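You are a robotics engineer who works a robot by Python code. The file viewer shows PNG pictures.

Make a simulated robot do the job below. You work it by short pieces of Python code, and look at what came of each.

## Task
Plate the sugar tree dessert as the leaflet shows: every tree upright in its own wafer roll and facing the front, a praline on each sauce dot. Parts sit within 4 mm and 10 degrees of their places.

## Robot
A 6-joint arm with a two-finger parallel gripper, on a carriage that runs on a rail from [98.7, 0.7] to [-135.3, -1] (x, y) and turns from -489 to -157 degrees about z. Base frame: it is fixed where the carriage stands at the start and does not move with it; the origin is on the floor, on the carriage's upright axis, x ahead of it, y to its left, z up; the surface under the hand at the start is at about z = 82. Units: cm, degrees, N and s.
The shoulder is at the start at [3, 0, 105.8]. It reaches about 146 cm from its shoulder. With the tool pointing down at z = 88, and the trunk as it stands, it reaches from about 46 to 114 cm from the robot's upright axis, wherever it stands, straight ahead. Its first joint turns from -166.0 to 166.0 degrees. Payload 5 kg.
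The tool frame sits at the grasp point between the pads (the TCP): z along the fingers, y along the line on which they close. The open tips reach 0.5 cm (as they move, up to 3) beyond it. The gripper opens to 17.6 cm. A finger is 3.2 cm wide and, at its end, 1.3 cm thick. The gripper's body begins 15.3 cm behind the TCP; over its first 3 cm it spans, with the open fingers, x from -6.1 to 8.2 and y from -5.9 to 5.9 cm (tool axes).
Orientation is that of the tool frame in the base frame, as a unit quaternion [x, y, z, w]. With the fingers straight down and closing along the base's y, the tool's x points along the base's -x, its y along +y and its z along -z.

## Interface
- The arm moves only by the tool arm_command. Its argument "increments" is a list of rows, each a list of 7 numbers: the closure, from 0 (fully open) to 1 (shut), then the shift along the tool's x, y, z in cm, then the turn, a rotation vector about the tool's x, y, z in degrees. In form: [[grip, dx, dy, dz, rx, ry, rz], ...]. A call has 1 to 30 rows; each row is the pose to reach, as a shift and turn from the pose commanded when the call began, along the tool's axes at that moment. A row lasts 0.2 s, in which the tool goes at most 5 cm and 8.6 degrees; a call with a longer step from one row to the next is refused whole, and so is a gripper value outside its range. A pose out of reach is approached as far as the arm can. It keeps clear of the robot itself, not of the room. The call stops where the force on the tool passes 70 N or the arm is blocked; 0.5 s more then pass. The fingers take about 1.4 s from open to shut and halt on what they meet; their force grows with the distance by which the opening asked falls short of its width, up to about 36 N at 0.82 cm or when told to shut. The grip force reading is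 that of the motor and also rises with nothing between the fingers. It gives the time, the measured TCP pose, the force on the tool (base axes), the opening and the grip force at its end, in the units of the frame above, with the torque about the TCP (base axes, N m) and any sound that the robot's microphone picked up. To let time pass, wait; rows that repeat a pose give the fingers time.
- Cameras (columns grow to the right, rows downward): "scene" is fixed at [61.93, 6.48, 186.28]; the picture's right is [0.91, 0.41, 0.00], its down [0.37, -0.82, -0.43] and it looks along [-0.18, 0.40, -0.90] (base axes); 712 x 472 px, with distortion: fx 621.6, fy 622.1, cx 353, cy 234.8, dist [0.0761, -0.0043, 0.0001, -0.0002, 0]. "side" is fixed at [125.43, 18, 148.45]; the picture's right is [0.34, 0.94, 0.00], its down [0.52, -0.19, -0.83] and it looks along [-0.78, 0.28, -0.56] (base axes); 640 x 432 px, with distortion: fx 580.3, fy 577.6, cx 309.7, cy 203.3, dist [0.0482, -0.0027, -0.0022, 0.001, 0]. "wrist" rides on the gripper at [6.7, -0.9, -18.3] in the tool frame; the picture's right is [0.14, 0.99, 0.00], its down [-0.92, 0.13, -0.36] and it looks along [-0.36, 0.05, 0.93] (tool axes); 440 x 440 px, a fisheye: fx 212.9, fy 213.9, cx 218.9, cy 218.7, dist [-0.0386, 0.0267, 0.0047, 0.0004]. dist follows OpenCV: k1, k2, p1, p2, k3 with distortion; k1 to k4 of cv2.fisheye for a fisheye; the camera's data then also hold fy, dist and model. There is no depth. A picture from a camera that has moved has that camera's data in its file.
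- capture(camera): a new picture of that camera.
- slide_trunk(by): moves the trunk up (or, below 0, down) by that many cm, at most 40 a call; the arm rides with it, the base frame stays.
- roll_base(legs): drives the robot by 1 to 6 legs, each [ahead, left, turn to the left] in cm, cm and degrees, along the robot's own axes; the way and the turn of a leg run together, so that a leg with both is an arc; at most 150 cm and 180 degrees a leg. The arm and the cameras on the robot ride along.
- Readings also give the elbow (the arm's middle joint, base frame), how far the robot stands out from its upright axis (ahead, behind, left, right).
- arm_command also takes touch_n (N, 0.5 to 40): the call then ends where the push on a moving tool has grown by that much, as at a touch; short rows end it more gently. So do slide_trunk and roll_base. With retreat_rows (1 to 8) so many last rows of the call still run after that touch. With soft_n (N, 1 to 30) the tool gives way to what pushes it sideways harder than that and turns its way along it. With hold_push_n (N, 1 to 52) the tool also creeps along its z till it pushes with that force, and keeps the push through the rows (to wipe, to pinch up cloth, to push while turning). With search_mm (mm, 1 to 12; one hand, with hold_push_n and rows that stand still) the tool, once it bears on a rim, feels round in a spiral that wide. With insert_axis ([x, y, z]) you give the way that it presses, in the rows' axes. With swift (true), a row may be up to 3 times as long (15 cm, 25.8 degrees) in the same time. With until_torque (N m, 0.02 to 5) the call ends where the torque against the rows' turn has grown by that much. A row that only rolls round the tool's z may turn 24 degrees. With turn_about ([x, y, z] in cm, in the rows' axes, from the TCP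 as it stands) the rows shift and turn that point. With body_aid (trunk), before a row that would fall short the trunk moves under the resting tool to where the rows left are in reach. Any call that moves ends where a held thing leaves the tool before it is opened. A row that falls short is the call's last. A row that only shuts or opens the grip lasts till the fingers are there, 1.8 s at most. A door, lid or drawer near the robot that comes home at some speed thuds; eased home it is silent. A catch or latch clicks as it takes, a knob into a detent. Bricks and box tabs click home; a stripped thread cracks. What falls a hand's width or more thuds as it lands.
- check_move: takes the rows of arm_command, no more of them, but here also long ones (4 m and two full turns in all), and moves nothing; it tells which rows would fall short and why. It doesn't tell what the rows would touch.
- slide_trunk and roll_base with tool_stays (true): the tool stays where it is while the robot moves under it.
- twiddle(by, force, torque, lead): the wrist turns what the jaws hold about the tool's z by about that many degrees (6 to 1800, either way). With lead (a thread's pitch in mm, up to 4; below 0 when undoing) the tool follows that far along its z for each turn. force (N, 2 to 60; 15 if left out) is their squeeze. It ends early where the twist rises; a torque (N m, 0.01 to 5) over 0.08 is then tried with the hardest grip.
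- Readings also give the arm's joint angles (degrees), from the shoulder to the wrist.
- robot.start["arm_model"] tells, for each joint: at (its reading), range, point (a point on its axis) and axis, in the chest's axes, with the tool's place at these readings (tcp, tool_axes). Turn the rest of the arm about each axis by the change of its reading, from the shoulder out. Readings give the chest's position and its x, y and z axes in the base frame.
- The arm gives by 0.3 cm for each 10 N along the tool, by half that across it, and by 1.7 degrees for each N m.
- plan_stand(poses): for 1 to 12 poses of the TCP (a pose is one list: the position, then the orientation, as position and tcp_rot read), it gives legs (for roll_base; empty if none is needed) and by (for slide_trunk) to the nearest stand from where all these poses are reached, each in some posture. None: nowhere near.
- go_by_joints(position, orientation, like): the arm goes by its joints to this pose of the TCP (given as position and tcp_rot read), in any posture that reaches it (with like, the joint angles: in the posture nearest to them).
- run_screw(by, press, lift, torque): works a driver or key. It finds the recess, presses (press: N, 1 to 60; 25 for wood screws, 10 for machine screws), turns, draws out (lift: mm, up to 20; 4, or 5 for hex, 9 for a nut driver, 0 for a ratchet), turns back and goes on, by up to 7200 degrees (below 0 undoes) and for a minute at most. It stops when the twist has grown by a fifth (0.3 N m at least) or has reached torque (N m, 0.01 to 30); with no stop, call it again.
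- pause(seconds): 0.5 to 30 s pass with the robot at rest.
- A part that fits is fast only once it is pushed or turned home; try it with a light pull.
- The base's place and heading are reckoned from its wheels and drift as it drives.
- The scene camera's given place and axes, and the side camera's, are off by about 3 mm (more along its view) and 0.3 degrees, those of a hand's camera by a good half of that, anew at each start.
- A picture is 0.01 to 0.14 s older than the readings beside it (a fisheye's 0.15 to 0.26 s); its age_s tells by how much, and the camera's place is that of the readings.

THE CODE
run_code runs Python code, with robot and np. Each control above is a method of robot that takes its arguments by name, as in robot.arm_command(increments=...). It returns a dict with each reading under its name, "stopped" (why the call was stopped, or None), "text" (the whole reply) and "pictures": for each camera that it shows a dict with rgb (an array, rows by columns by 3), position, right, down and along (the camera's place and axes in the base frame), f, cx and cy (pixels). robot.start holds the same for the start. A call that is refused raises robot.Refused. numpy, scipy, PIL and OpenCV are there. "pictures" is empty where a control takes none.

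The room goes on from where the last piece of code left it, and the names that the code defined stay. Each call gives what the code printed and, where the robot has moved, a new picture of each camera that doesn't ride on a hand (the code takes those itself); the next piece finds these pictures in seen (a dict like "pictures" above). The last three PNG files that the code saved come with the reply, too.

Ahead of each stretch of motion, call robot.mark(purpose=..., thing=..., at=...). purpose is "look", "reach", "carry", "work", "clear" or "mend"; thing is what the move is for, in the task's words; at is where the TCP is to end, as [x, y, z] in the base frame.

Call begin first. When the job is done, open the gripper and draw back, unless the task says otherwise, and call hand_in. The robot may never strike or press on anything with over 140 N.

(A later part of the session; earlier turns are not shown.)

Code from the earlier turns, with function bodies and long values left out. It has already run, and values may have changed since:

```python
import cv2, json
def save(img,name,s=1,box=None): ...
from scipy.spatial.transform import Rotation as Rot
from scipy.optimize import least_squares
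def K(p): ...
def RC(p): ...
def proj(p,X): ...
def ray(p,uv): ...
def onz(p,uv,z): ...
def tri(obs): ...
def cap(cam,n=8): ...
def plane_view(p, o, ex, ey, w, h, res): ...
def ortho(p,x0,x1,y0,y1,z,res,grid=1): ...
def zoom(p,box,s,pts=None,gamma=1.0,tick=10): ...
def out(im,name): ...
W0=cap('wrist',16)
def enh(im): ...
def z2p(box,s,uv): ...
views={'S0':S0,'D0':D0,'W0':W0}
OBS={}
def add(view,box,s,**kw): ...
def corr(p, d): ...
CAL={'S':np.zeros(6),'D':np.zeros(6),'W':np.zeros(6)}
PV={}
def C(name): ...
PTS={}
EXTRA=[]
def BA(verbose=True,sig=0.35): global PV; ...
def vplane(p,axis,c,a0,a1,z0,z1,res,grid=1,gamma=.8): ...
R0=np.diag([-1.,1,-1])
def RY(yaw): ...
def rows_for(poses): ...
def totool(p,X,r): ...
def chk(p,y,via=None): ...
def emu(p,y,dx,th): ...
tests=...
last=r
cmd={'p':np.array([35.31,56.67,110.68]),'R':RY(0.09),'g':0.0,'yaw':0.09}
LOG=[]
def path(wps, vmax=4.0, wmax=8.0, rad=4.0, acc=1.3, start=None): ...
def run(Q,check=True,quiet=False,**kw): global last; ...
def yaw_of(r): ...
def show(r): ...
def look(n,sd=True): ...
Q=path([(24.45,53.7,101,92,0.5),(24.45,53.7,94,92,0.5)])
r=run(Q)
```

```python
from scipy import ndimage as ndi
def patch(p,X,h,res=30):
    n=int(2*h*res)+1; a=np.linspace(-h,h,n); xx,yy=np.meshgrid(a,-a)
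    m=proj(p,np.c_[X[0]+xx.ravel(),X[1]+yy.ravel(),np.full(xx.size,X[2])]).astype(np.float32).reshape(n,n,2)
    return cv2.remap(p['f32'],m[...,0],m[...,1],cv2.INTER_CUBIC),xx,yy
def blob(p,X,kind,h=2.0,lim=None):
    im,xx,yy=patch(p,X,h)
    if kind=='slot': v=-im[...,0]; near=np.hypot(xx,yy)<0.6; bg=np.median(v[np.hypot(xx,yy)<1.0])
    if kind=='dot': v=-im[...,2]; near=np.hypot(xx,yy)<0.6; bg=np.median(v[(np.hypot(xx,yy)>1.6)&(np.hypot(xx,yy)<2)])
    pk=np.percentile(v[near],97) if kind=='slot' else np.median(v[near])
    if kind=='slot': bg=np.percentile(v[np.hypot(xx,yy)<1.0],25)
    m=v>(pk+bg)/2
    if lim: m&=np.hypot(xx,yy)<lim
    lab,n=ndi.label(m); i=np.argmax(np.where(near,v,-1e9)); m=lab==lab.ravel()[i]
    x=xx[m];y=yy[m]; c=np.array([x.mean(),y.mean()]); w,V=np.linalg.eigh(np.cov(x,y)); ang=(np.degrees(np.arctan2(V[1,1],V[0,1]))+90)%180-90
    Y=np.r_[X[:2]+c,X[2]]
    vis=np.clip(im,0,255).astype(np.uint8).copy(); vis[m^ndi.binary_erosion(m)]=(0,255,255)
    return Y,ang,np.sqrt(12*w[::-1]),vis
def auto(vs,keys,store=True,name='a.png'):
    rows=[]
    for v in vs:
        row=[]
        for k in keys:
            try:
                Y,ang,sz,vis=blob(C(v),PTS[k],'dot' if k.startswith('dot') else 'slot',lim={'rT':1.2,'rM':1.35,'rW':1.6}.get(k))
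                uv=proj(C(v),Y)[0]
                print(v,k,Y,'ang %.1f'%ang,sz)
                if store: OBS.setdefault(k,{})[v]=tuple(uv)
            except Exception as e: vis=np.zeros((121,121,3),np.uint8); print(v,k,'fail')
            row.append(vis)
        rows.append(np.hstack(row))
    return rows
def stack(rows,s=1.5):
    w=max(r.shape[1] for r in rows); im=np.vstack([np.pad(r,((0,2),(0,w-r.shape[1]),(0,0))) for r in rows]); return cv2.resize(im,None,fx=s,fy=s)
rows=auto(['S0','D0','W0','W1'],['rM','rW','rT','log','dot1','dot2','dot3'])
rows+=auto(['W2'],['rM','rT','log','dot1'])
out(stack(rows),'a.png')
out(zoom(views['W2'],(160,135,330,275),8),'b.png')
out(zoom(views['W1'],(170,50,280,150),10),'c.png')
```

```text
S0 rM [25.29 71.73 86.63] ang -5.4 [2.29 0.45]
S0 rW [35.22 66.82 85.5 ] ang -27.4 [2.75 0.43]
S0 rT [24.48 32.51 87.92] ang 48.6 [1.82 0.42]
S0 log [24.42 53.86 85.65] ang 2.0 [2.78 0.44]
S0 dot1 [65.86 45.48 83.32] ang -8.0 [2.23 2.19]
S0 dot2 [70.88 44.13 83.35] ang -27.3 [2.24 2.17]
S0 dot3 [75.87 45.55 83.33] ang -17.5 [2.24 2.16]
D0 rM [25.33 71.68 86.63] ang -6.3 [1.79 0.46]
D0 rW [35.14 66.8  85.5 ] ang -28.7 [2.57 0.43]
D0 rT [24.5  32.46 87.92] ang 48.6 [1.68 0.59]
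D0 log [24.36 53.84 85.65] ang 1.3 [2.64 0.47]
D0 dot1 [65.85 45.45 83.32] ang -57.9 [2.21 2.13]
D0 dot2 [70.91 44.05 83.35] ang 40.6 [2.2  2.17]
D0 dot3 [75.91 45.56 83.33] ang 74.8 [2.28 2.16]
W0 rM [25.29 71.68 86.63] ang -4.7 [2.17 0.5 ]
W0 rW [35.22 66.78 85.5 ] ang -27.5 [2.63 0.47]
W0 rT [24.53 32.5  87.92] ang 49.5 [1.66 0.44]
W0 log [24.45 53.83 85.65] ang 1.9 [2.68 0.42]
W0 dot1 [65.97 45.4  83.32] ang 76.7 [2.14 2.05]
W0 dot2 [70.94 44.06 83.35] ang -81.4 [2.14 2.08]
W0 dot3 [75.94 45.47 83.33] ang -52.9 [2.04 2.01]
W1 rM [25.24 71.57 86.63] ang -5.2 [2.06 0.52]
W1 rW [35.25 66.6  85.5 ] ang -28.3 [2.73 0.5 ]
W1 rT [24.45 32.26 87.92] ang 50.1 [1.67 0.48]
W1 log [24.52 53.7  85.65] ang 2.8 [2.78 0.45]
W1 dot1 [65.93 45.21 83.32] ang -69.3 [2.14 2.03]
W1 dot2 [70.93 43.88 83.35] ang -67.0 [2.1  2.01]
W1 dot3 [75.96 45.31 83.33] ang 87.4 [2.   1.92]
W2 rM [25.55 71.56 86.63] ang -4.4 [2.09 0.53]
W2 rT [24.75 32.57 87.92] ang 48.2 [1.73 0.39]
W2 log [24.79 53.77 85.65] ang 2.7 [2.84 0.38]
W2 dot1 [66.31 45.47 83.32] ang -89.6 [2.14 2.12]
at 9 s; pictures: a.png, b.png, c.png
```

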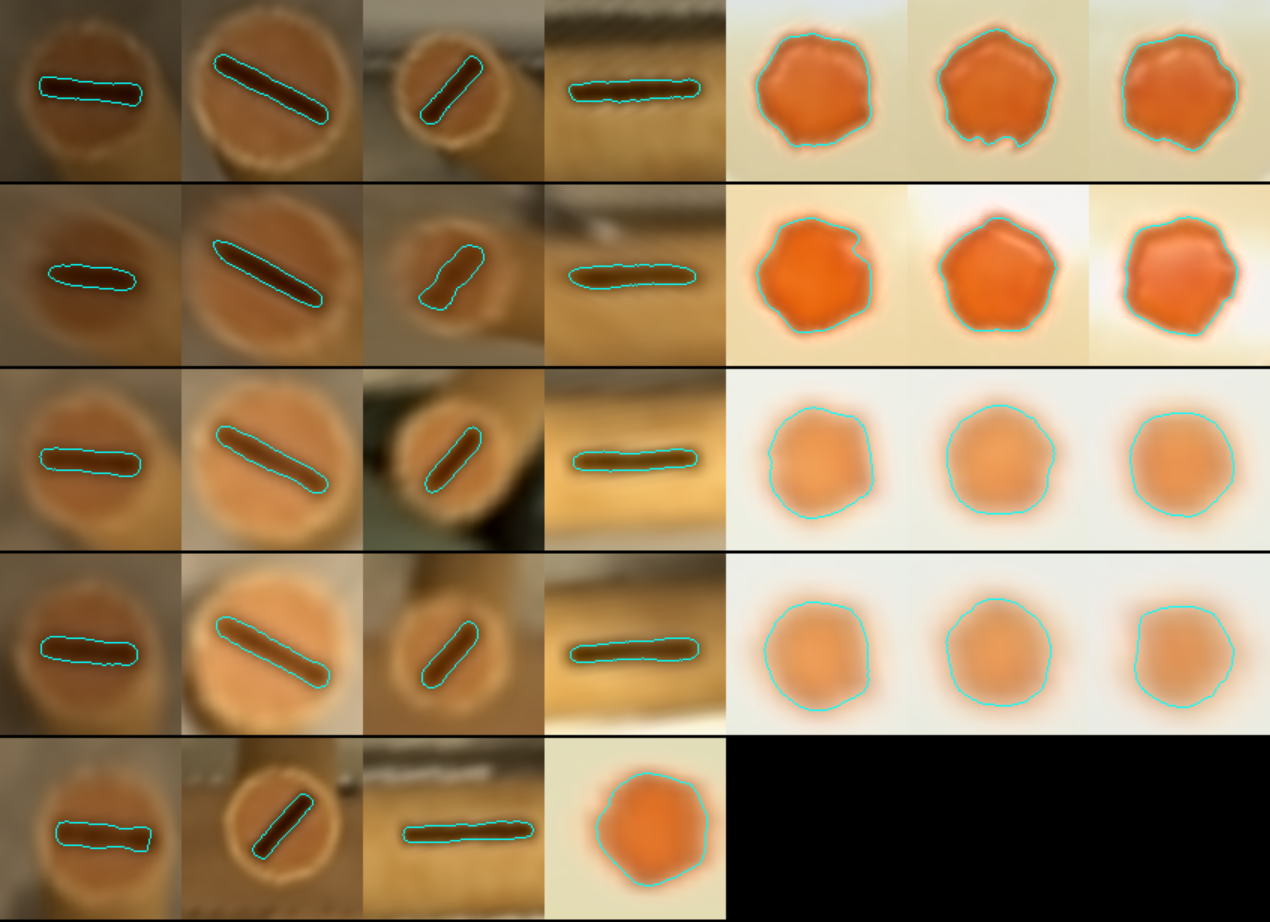

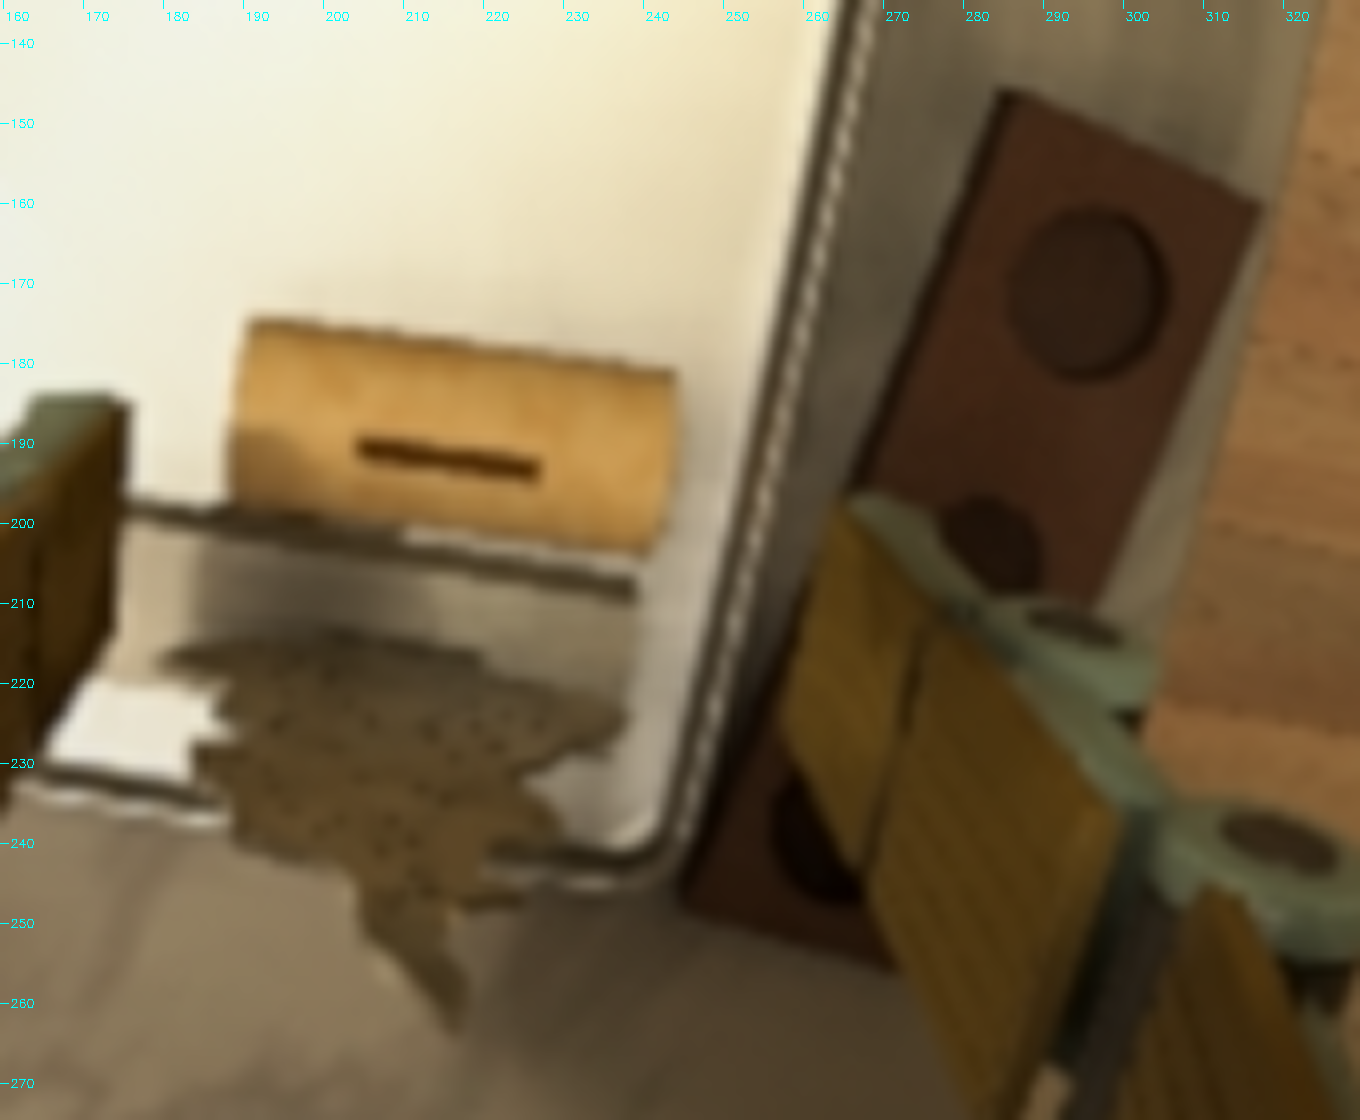

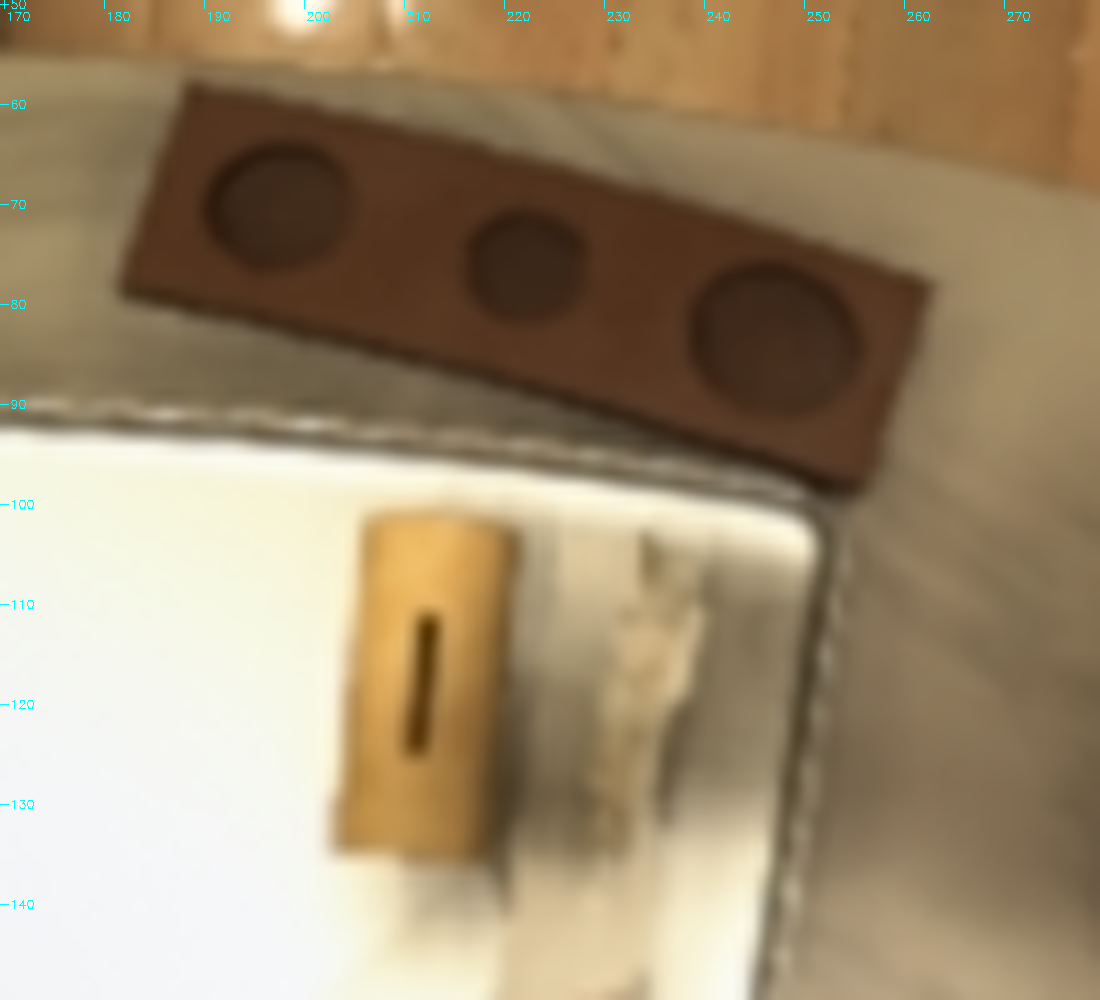

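```python
add('W2',(160,135),8,sM=(1088,293),b1=(1264,205),bigtip=(457,1032))
add('W1',(170,50),10,sM=(278,206),sT=(526,266),sW=(774,338),b1=(188,82),b2=(936,284))
add('W2',(0,0),3,Ll=(76,454),Sl=(41,546),p1=(334,295),p2=(279,220),p3=(186,294))
OBS['bigtip'].pop('W2')
# nominal wrist camera in the tool frame
WT=dict(W0); WT['position']=np.array([6.72,-0.89,-18.33])
for k in('right','down','along'): WT[k]=R0.T@np.array(W0[k])
FING=[]  # (width, side, near/far, pixel)
for uv,s,n in [((428,66),-1,1),((429,188),-1,-1),((1166,167),1,1),((1132,275),1,-1)]: FING.append((17.59,s,n,z2p((20,170),4,uv)))
for uv,s,n in [((130,403),-1,1),((114,633),-1,-1),((838,500),1,1),((778,725),1,-1)]: FING.append((8.79,s,n,z2p((160,135),8,uv)))
def fing_pts(cal):
    q=corr(WT,cal); o={}
    for w,s,n,uv in FING:
        d=ray(q,uv)[0]; t=(s*w/2-q['position'][1])/d[1]; o[(w,s,n)]=q['position']+t*d
    return o
def fing_res(P,cs,x):
    q=corr(WT,x[12:18]); r=[]
    for w in sorted({f[0] for f in FING}):
        fs=[f for f in FING if f[0]==w]; uv=np.array([f[3] for f in fs]); v=np.array([2.,1.5])
        mk=lambda v: np.array([[f[2]*v[1],f[1]*w/2,v[0]] for f in fs])
        for _ in range(3):
            e=(proj(q,mk(v))-uv).ravel(); J=np.c_[(proj(q,mk(v+[.01,0]))-uv).ravel()-e,(proj(q,mk(v+[0,.01]))-uv).ravel()-e]/.01
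            v=v-np.linalg.lstsq(J,e,rcond=None)[0]
        r.append((proj(q,mk(v))-uv).ravel()/0.6); FZ[w]=v
    return np.concatenate(r)
FZ={}
EXTRA[:]=[fing_res, lambda P,cs,x:(np.array([P[k][2] for k in('Ll','Lr','Sl','Sr')])-np.mean([P[k][2] for k in('Ll','Lr','Sl','Sr')]))/.03]
import inspect
def BA(verbose=True,sig=0.3):
    names=[k for k,o in OBS.items() if len(o)>=2]
    wv=sorted({v for k in names for v in OBS[k] if v[0]=='W'})
    X0=np.array([tri([(C(v),uv) for v,uv in OBS[k].items()])[0] for k in names])
    byv={}
    for i,k in enumerate(names):
        for v,uv in OBS[k].items(): byv.setdefault(v,[]).append((i,uv))
    byv={v:(np.array([a for a,b in l]),np.array([b for a,b in l])) for v,l in byv.items()}
    n0=18+6*len(wv)
    def cams(x):
        cal={'S':x[:6],'D':x[6:12],'W':x[12:18]}; r={}
        for v in byv:
            q=corr(views[v],cal[v[0]])
            if v in wv: i=wv.index(v); q=corr(q,x[18+6*i:24+6*i])
            r[v]=q
        return r
    def f(x):
        X=x[n0:].reshape(-1,3); cs=cams(x); r=[]
        for v,(ii,uv) in byv.items(): r.append(((proj(cs[v],X[ii])-uv)/sig).ravel())
        r.append(x[:6]/[.3,.3,.5,.3,.3,.3]); r.append(x[6:12]/[.3,.3,.5,.3,.3,.3]); r.append(x[12:18]/[.17,.17,.25,.18,.18,.18])
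        for i in range(len(wv)): r.append(x[18+6*i:24+6*i]/[.06,.06,.06,.05,.05,.05])
        P=dict(zip(names,X))
        for g in EXTRA: r.append(np.atleast_1d(g(P,cs,x)).ravel())
        return np.concatenate(r)
    x0=np.r_[CAL['S'],CAL['D'],CAL['W'],np.concatenate([PV.get(v,np.zeros(6)) for v in wv]),X0.ravel()]
    s=least_squares(f,x0,loss='soft_l1',f_scale=2,max_nfev=25); x=s.x
    CAL['S'],CAL['D'],CAL['W']=x[:6],x[6:12],x[12:18]
    for i,v in enumerate(wv): PV[v]=x[18+6*i:24+6*i]
    PTS.update(dict(zip(names,x[n0:].reshape(-1,3))))
    cov=np.linalg.inv(s.jac.T@s.jac); sd=np.sqrt(np.diag(cov))
    print('cal',CAL,'\nsd W',sd[12:18],'cost',s.cost); print({v:PV[v] for v in wv})
    for i,k in enumerate(names):
        if verbose is True or (verbose and k in verbose): print(k,PTS[k],'sd',sd[n0+3*i:n0+3*i+3],' '.join('%s(%.1f,%.1f)'%(v,*(proj(C(v),PTS[k])[0]-uv)) for v,uv in OBS[k].items()))
BA(); print(FZ, fing_res(None,None,np.r_[np.zeros(12),CAL['W']])*.6); print(fing_pts(CAL['W']))
out(ortho(C('W2'),16,32,48,60,84.1,70,1),'a.png')
out(vplane(C('W2'),'y',57.8,18,31,82,98,60),'b.png')
out(np.hstack([vplane(C('D2'),'x',30.2,49,60,82,104,45),vplane(C('D0'),'x',28.1,49,60,80,102,45)]),'c.png')
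```

```text
cal {'S': array([ 0.08, -0.03,  0.08,  0.11, -0.34, -0.04]), 'D': array([-0.01,  0.03, -0.11,  0.04,  0.22,  0.1 ]), 'W': array([-0.04,  0.18,  0.11, -0.17,  0.07,  0.04])} 
sd W [0.05 0.09 0.19 0.09 0.1  0.09] cost 34.15747138704581
{'W0': array([-0.01,  0.01, -0.01,  0.01, -0.  , -0.  ]), 'W1': array([ 0.1 ,  0.01,  0.09, -0.03,  0.06,  0.  ]), 'W2': array([ 0.04, -0.05, -0.1 ,  0.02, -0.01,  0.01])}
dot1 [66.1  45.48 83.41] sd [0.11 0.08 0.24] S0(0.1,0.1) D0(0.0,-0.0) W0(0.2,-0.2) W1(0.2,0.0) W2(-0.1,-0.2)
dot2 [71.11 44.11 83.42] sd [0.12 0.09 0.25] S0(-0.0,0.2) D0(0.1,-0.1) W0(0.1,-0.1) W1(0.0,0.0)
dot3 [76.11 45.56 83.43] sd [0.13 0.09 0.25] S0(0.1,0.0) D0(-0.2,-0.0) W0(0.2,0.0) W1(0.1,-0.0)
Ll [61.33 51.44 83.39] sd [0.1  0.08 0.25] S0(-0.1,-0.0) D0(0.1,0.1) W0(-0.4,0.0) W2(0.1,0.2)
Lr [80.83 51.57 83.38] sd [0.15 0.1  0.25] S0(-0.0,-0.2) D0(-0.1,0.1) W0(0.0,0.2)
Sl [66.22 57.81 83.38] sd [0.11 0.09 0.25] S0(-0.0,0.3) D0(0.0,0.0) W0(-0.0,-0.2) W2(-0.1,0.3)
Sr [75.88 57.96 83.37] sd [0.14 0.1  0.25] S0(-0.0,0.0) D0(0.0,-0.1) W0(-0.1,0.2)
rM [25.54 71.78 86.62] sd [0.07 0.1  0.26] S0(-0.0,0.1) D0(0.1,-0.0) W0(0.0,0.0) W1(-0.0,-0.0) W2(-0.0,-0.0)
rW [35.5  66.8  85.61] sd [0.07 0.09 0.27] S0(0.0,0.0) D0(0.0,-0.1) W0(-0.1,0.0) W1(0.1,-0.1)
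rT [24.69 32.59 87.87] sd [0.07 0.08 0.24] S0(0.0,0.1) D0(0.1,0.1) W0(0.0,-0.2) W1(0.2,-0.1) W2(-0.1,-0.2)
log [24.74 53.9  85.74] sd [0.07 0.07 0.26] S0(0.2,0.1) D0(0.1,-0.0) W0(-0.1,0.0) W1(-0.1,-0.4) W2(-0.0,0.1)
sW [15.68 59.96 83.76] sd [0.12 0.09 0.32] S0(-0.2,-0.1) W0(0.0,0.1) W1(-0.0,0.2)
sT [14.88 54.64 83.73] sd [0.1  0.08 0.28] S0(-0.0,-0.1) D0(-0.0,0.1) W0(-0.1,-0.1) W1(0.1,0.1)
sM [14.11 49.28 83.71] sd [0.1  0.07 0.28] S0(0.2,0.1) D0(-0.1,0.0) W0(-0.2,-0.1) W2(0.3,0.2) W1(0.1,0.3)
p1 [41.43 42.86 84.5 ] sd [0.07 0.07 0.24] S0(0.1,0.2) D0(0.3,-0.2) W0(0.1,-0.1) W2(0.1,-0.2)
p2 [45.46 38.86 84.49] sd [0.07 0.07 0.24] S0(0.3,-0.7) D0(-0.1,0.1) W0(-0.0,0.2) W2(0.2,-0.3)
p3 [51.06 42.41 84.49] sd [0.08 0.07 0.24] S0(-0.1,-0.3) D0(-0.1,0.2) W0(0.0,0.1) W2(-0.1,-0.1)
bigtip [23.79 58.33 95.19] sd [0.11 0.08 0.28] S0(-0.0,-0.0) W0(-0.0,0.1)
gtip [40.3  57.9  90.48] sd [0.1  0.1  0.26] S0(-0.2,0.4) D0(0.5,-0.2)
rk1 [50.82 59.29 84.38] sd [0.1  0.09 0.27] S0(0.0,-0.0) D0(-0.0,0.0)
rk2 [50.84 56.31 84.53] sd [0.1  0.09 0.26] S0(0.1,-0.3) D0(-0.3,0.2)
rk3 [20.95 56.33 84.41] sd [0.12 0.1  0.29] S0(-0.0,0.1) D0(0.1,-0.0)
b1 [11.14 46.86 83.54] sd [0.11 0.07 0.28] S0(-0.3,-0.3) D0(-0.4,-0.0) W0(0.0,-0.1) W2(-0.4,-0.0) W1(0.1,0.1)
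b2 [13.57 63.19 83.5 ] sd [0.14 0.11 0.33] S0(-0.1,0.0) W0(0.3,-0.0) W1(-0.2,0.1)
{8.79: array([2.02, 1.54]), 17.59: array([-0.27,  1.49])} [ 0.31  0.22  0.1   0.58 -0.87 -0.13  0.66 -0.17 -0.32  0.33 -0.43 -0.22 -0.61 -0.36 -0.26  0.35]
{(17.59, -1, 1): array([ 1.51, -8.79, -0.19]), (17.59, -1, -1): array([-1.56, -8.79, -0.16]), (17.59, 1, 1): array([ 1.51,  8.79, -0.41]), (17.59, 1, -1): array([-1.44,  8.79, -0.3 ]), (8.79, -1, 1): array([ 1.61, -4.39,  1.83]), (8.79, -1, -1): array([-1.45, -4.39,  1.94]), (8.79, 1, 1): array([1.63, 4.39, 1.67]), (8.79, 1, -1): array([-1.67,  4.39,  2.28])}
at 9 s; pictures: a.png, b.png, c.png
```

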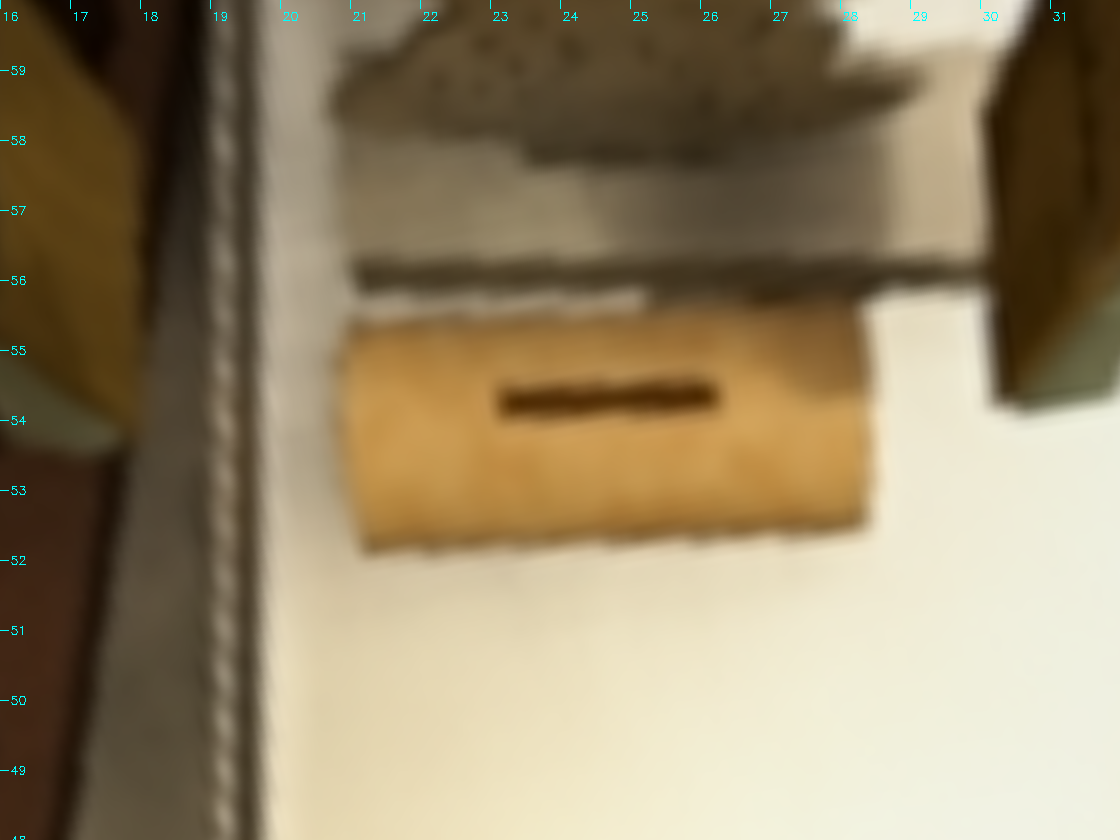

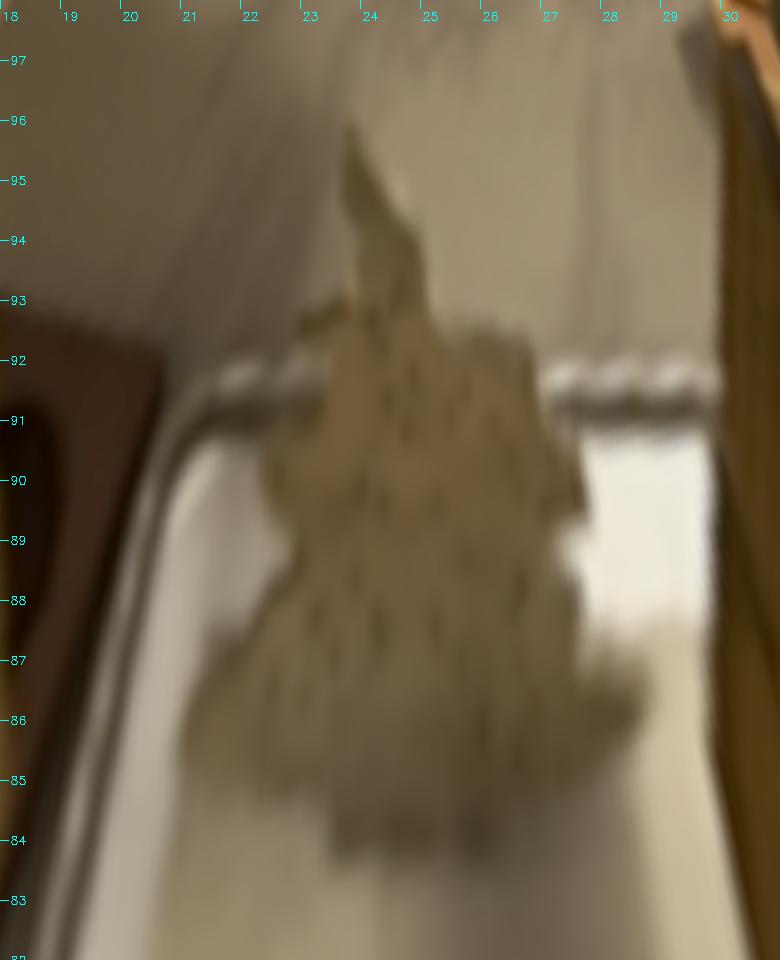

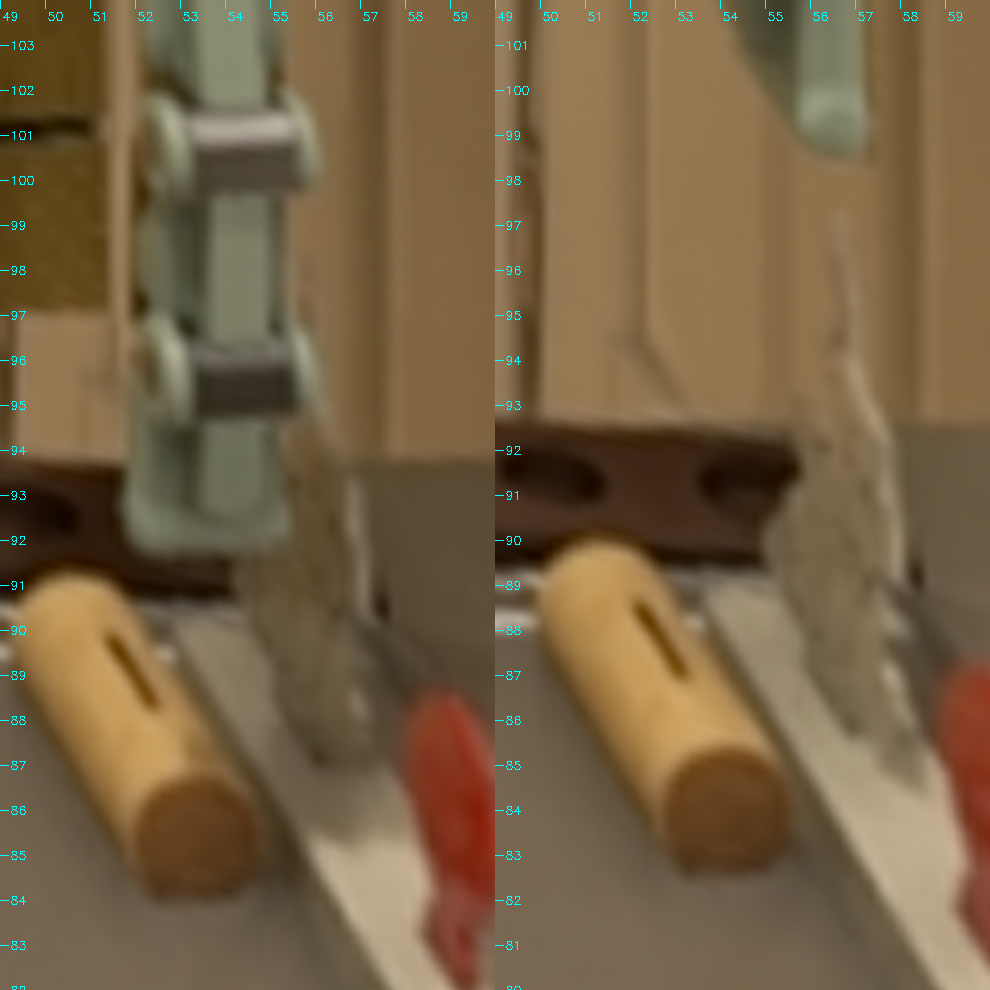

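```python
def tcp_of(p):
    q=corr(WT,CAL['W']); R=RC(p).T@RC(q)   # tool axes in base
    return np.array(p['position'])-R@q['position'],R
def rpy(R): return Rot.from_matrix(R@R0.T).as_euler('xyz',degrees=True)
for v in ['W0','W1','W2']:
    p,R=tcp_of(C(v)); print(v,p,rpy(R))
p,R=tcp_of(C('W2')); off=cmd['p']-(0.7*p+0.3*np.array(last['position'])); print('off',off)
G=lambda w:1-w/17.6
tgt=np.array([24.72,53.88,86.4])+off
Q=path([(tgt[0],tgt[1],90.5,92.3,G(8.0)),(*tgt,92.3,G(8.0))],vmax=2.0,rad=1.5)
r=run(Q,touch_n=6)
look(3)
out(zoom(views['W3'],(140,150,310,280),7),'a.png')
out(vplane(C('D3'),'x',29.6,49,60,80,94,60),'b.png')
```

```text
W0 [ 50.06  56.7  110.69] [-0.01  0.01  0.  ]
W1 [ 35.33  56.74 110.67] [-0.17  0.02  0.13]
W2 [24.4  53.63 93.87] [-0.27 -0.17 92.16]
off [0.07 0.05 0.13]
t 12.6 pos [24.61, 53.82, 86.71] cmd [24.79 53.93 86.53] rpy [ 0.08  0.08 92.11] F [-0.4, -0.5, -0.5] T [0.02, 0.01, -0.01] w 8.03 ff 0.0 []
at 13 s; pictures: scene, side, a.png, b.png
```

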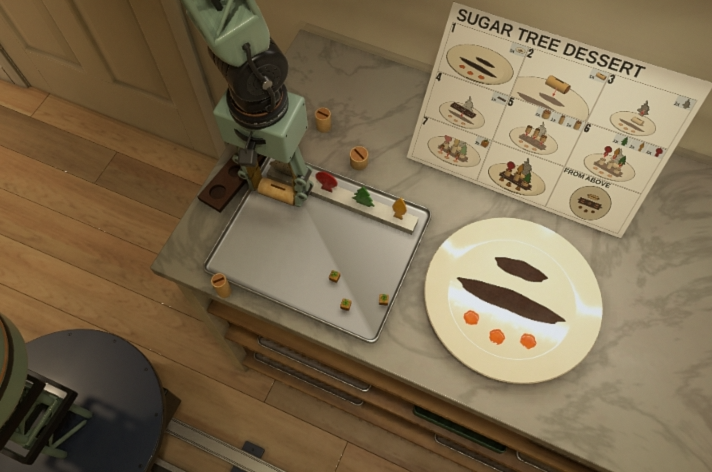

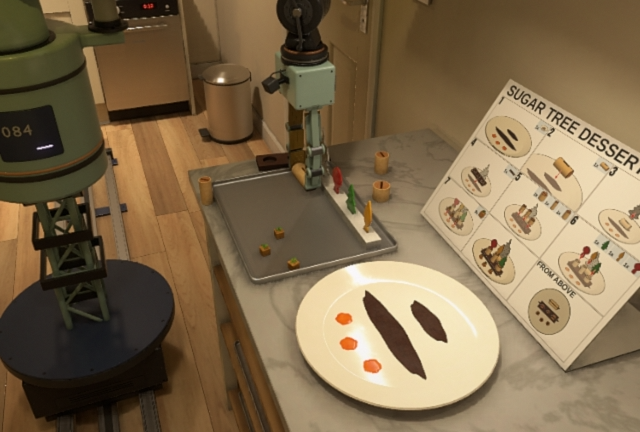

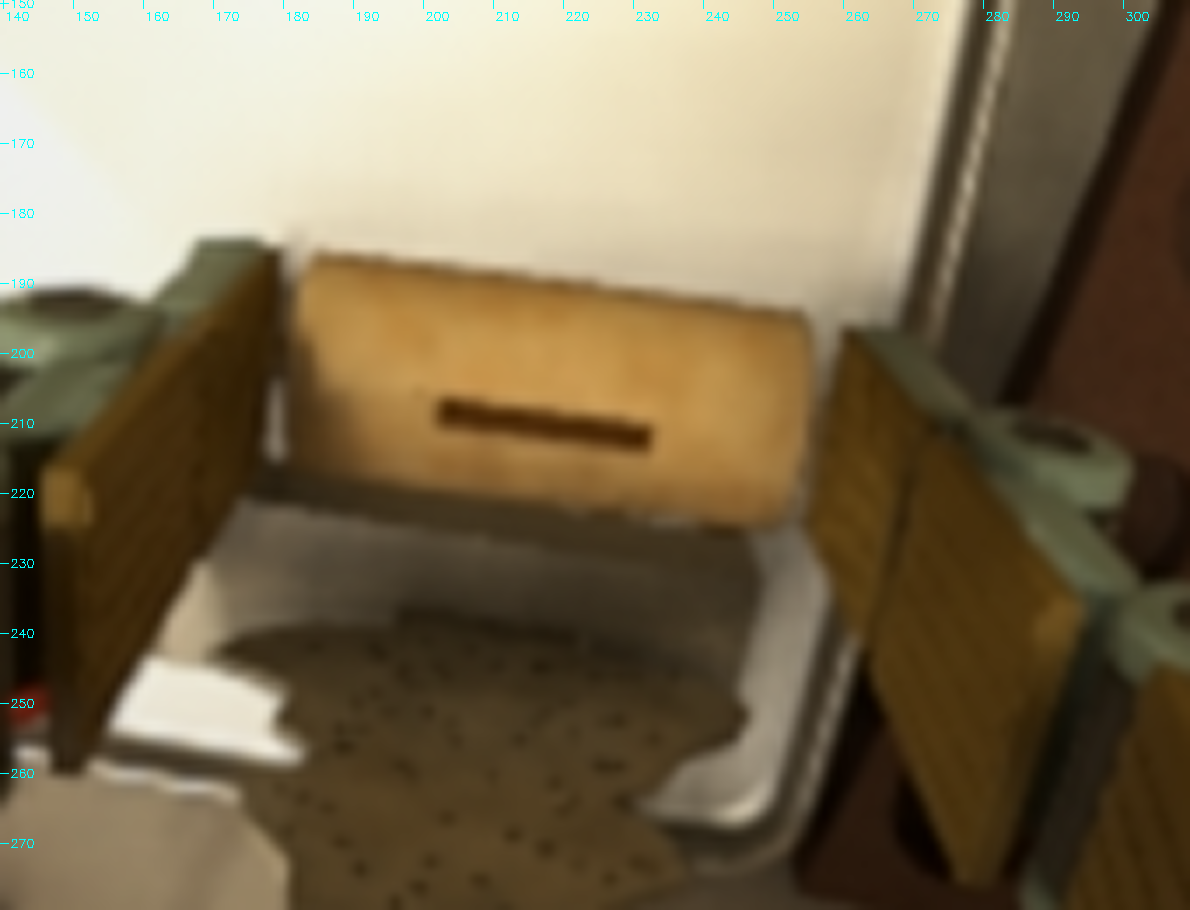

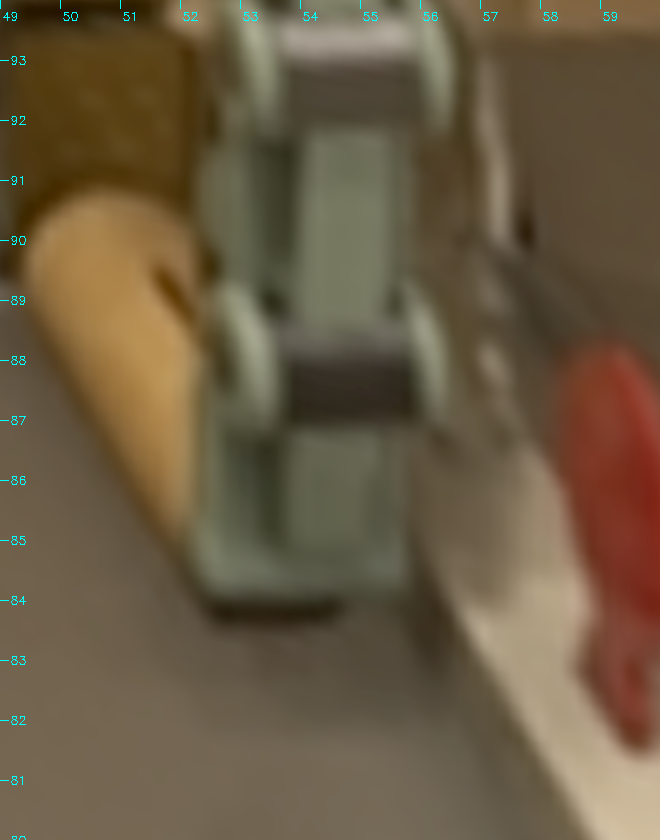

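```python
def grip(w,n=2):
    a=np.r_[cmd['p'],cmd['yaw'],G(w) if w>0 else 1.0]
    return run(np.array([a]*n),check=False)
r=grip(6.7); print(r['text'])
look(4,False)
out(zoom(views['W4'],(140,150,310,280),7),'a.png')
rows=auto(['W3'],['log','rM','rT']); rows+=auto(['W4'],['log','rM','rT'],store=False)
for v in ['W3','W4']:
    p,R=tcp_of(C(v)); print(v,p,rpy(R))
out(stack(rows),'b.png')
```

```text
t 13.5 pos [24.72, 53.87, 86.5] cmd [24.79 53.93 86.53] rpy [ 0.08  0.08 92.11] F [-0.3, -0.2, -0.4] T [0.01, 0.0, -0.01] w 7.17 ff 17.5 ['mean force: [-0.01, -0.01, 0.13]']
t: 13.5
position: [24.72, 53.87, 86.5]
tcp_rot: [0.72, -0.694, 0.0, 0.001]
contact_force: [-0.3, -0.2, -0.4]
mean force: [-0.01, -0.01, 0.13]
ft_torque: [0.01, 0.0, -0.01]
width: 7.17
finger_force: 17.5
joint angles: [-56.0, 48.7, 0.0, 120.4, -0.5, 11.0, -35.6]
elbow: [17.05, 42.92, 165.34]
joints allow a turn about the tool's z of: [210.0, -140.0]
trunk travel left (down, up): [-22.4, 12.6]
robot x, y, heading: [-15.24, -0.22, 0.2]
stands out: [136.5, 143.6, 60.7, 24.7]
chest position: [-14.65, -0.07, 125.71]
chest axes: [[1.0, 0.0015, 0.0], [-0.0015, 1.0, -0.0001], [0.0, 0.0001, 1.0]]
W3 log [24.72 54.05 85.74] ang 2.2 [2.96 0.45]
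W3 rM [25.49 72.43 86.62] ang 3.9 [2.27 1.1 ]
W3 rT [24.69 32.58 87.87] ang 18.1 [4.05 4.04]
W4 log [24.67 54.04 85.74] ang 2.3 [2.95 0.45]
W4 rM [25.5  72.4  86.62] ang 3.6 [2.3  1.16]
W4 rT [24.69 32.59 87.87] ang 18.7 [4.05 4.04]
W3 [24.66 53.9  86.65] [-0.26  0.17 92.08]
W4 [24.65 53.94 86.53] [-0.16  0.11 92.2 ]
at 14 s; pictures: scene, side, a.png, b.png
```

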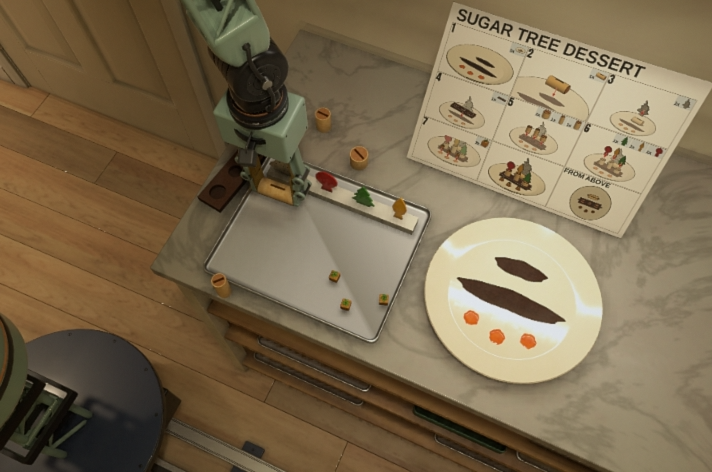

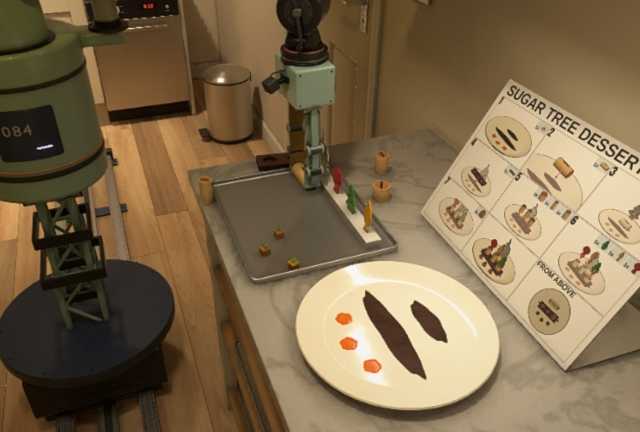

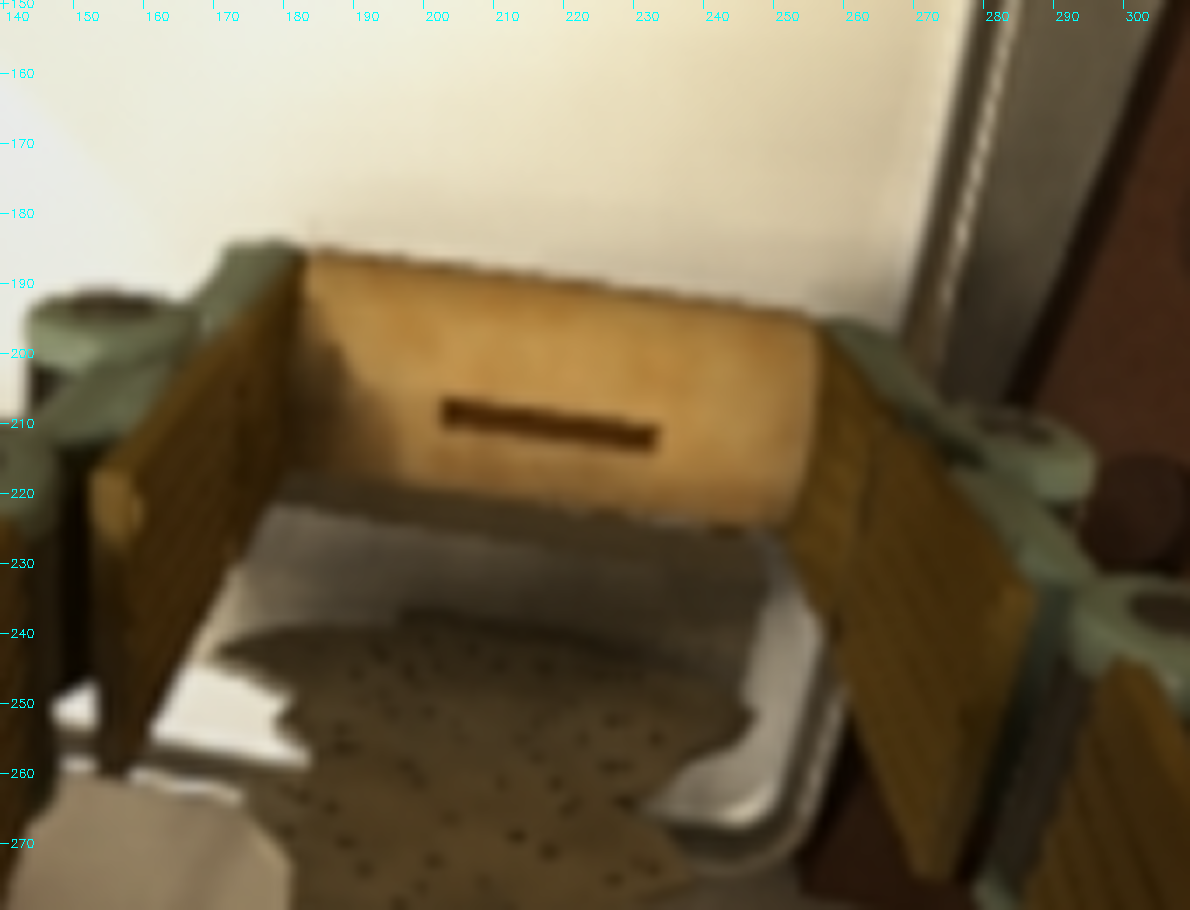

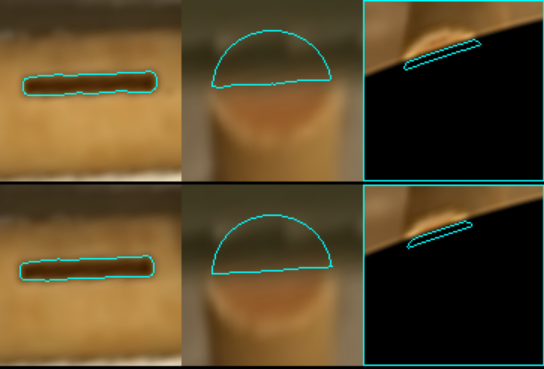

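```python
OBS['rM'].pop('W3'); OBS['rT'].pop('W3')
g=cmd['g']
robot.mark(purpose='carry',thing='lying wafer roll',at=[71.05,57.8,87.3])
Q=path([(24.79,53.7,93,92.3,g),(52,52.5,95,91,g),(71.1,57.8,95,90.5,g),(71.1,57.8,90.5,90.5,g)],rad=5); print(len(Q))
r=run(Q); look(5)
out(zoom(views['W5'],(0,0,440,440),3,tick=20),'a.png')
rows=auto(['W5'],['dot1','dot2','dot3']); out(stack(rows),'b.png')
```

```text
17
t 17.4 pos [70.93, 57.84, 90.78] cmd [71.1 57.8 90.5] rpy [ 0.    0.16 90.49] F [-0.2, 0.4, -0.1] T [0.02, -0.03, 0.01] w 7.17 ff 17.7 []
W5 dot1 [65.94 45.58 83.41] ang -88.0 [2.25 2.22]
W5 dot2 [70.58 44.12 83.42] ang 13.7 [3.29 3.1 ]
W5 dot3 [76.04 45.65 83.43] ang -89.1 [2.24 2.23]
at 17 s; pictures: scene, side, a.png, b.png
```

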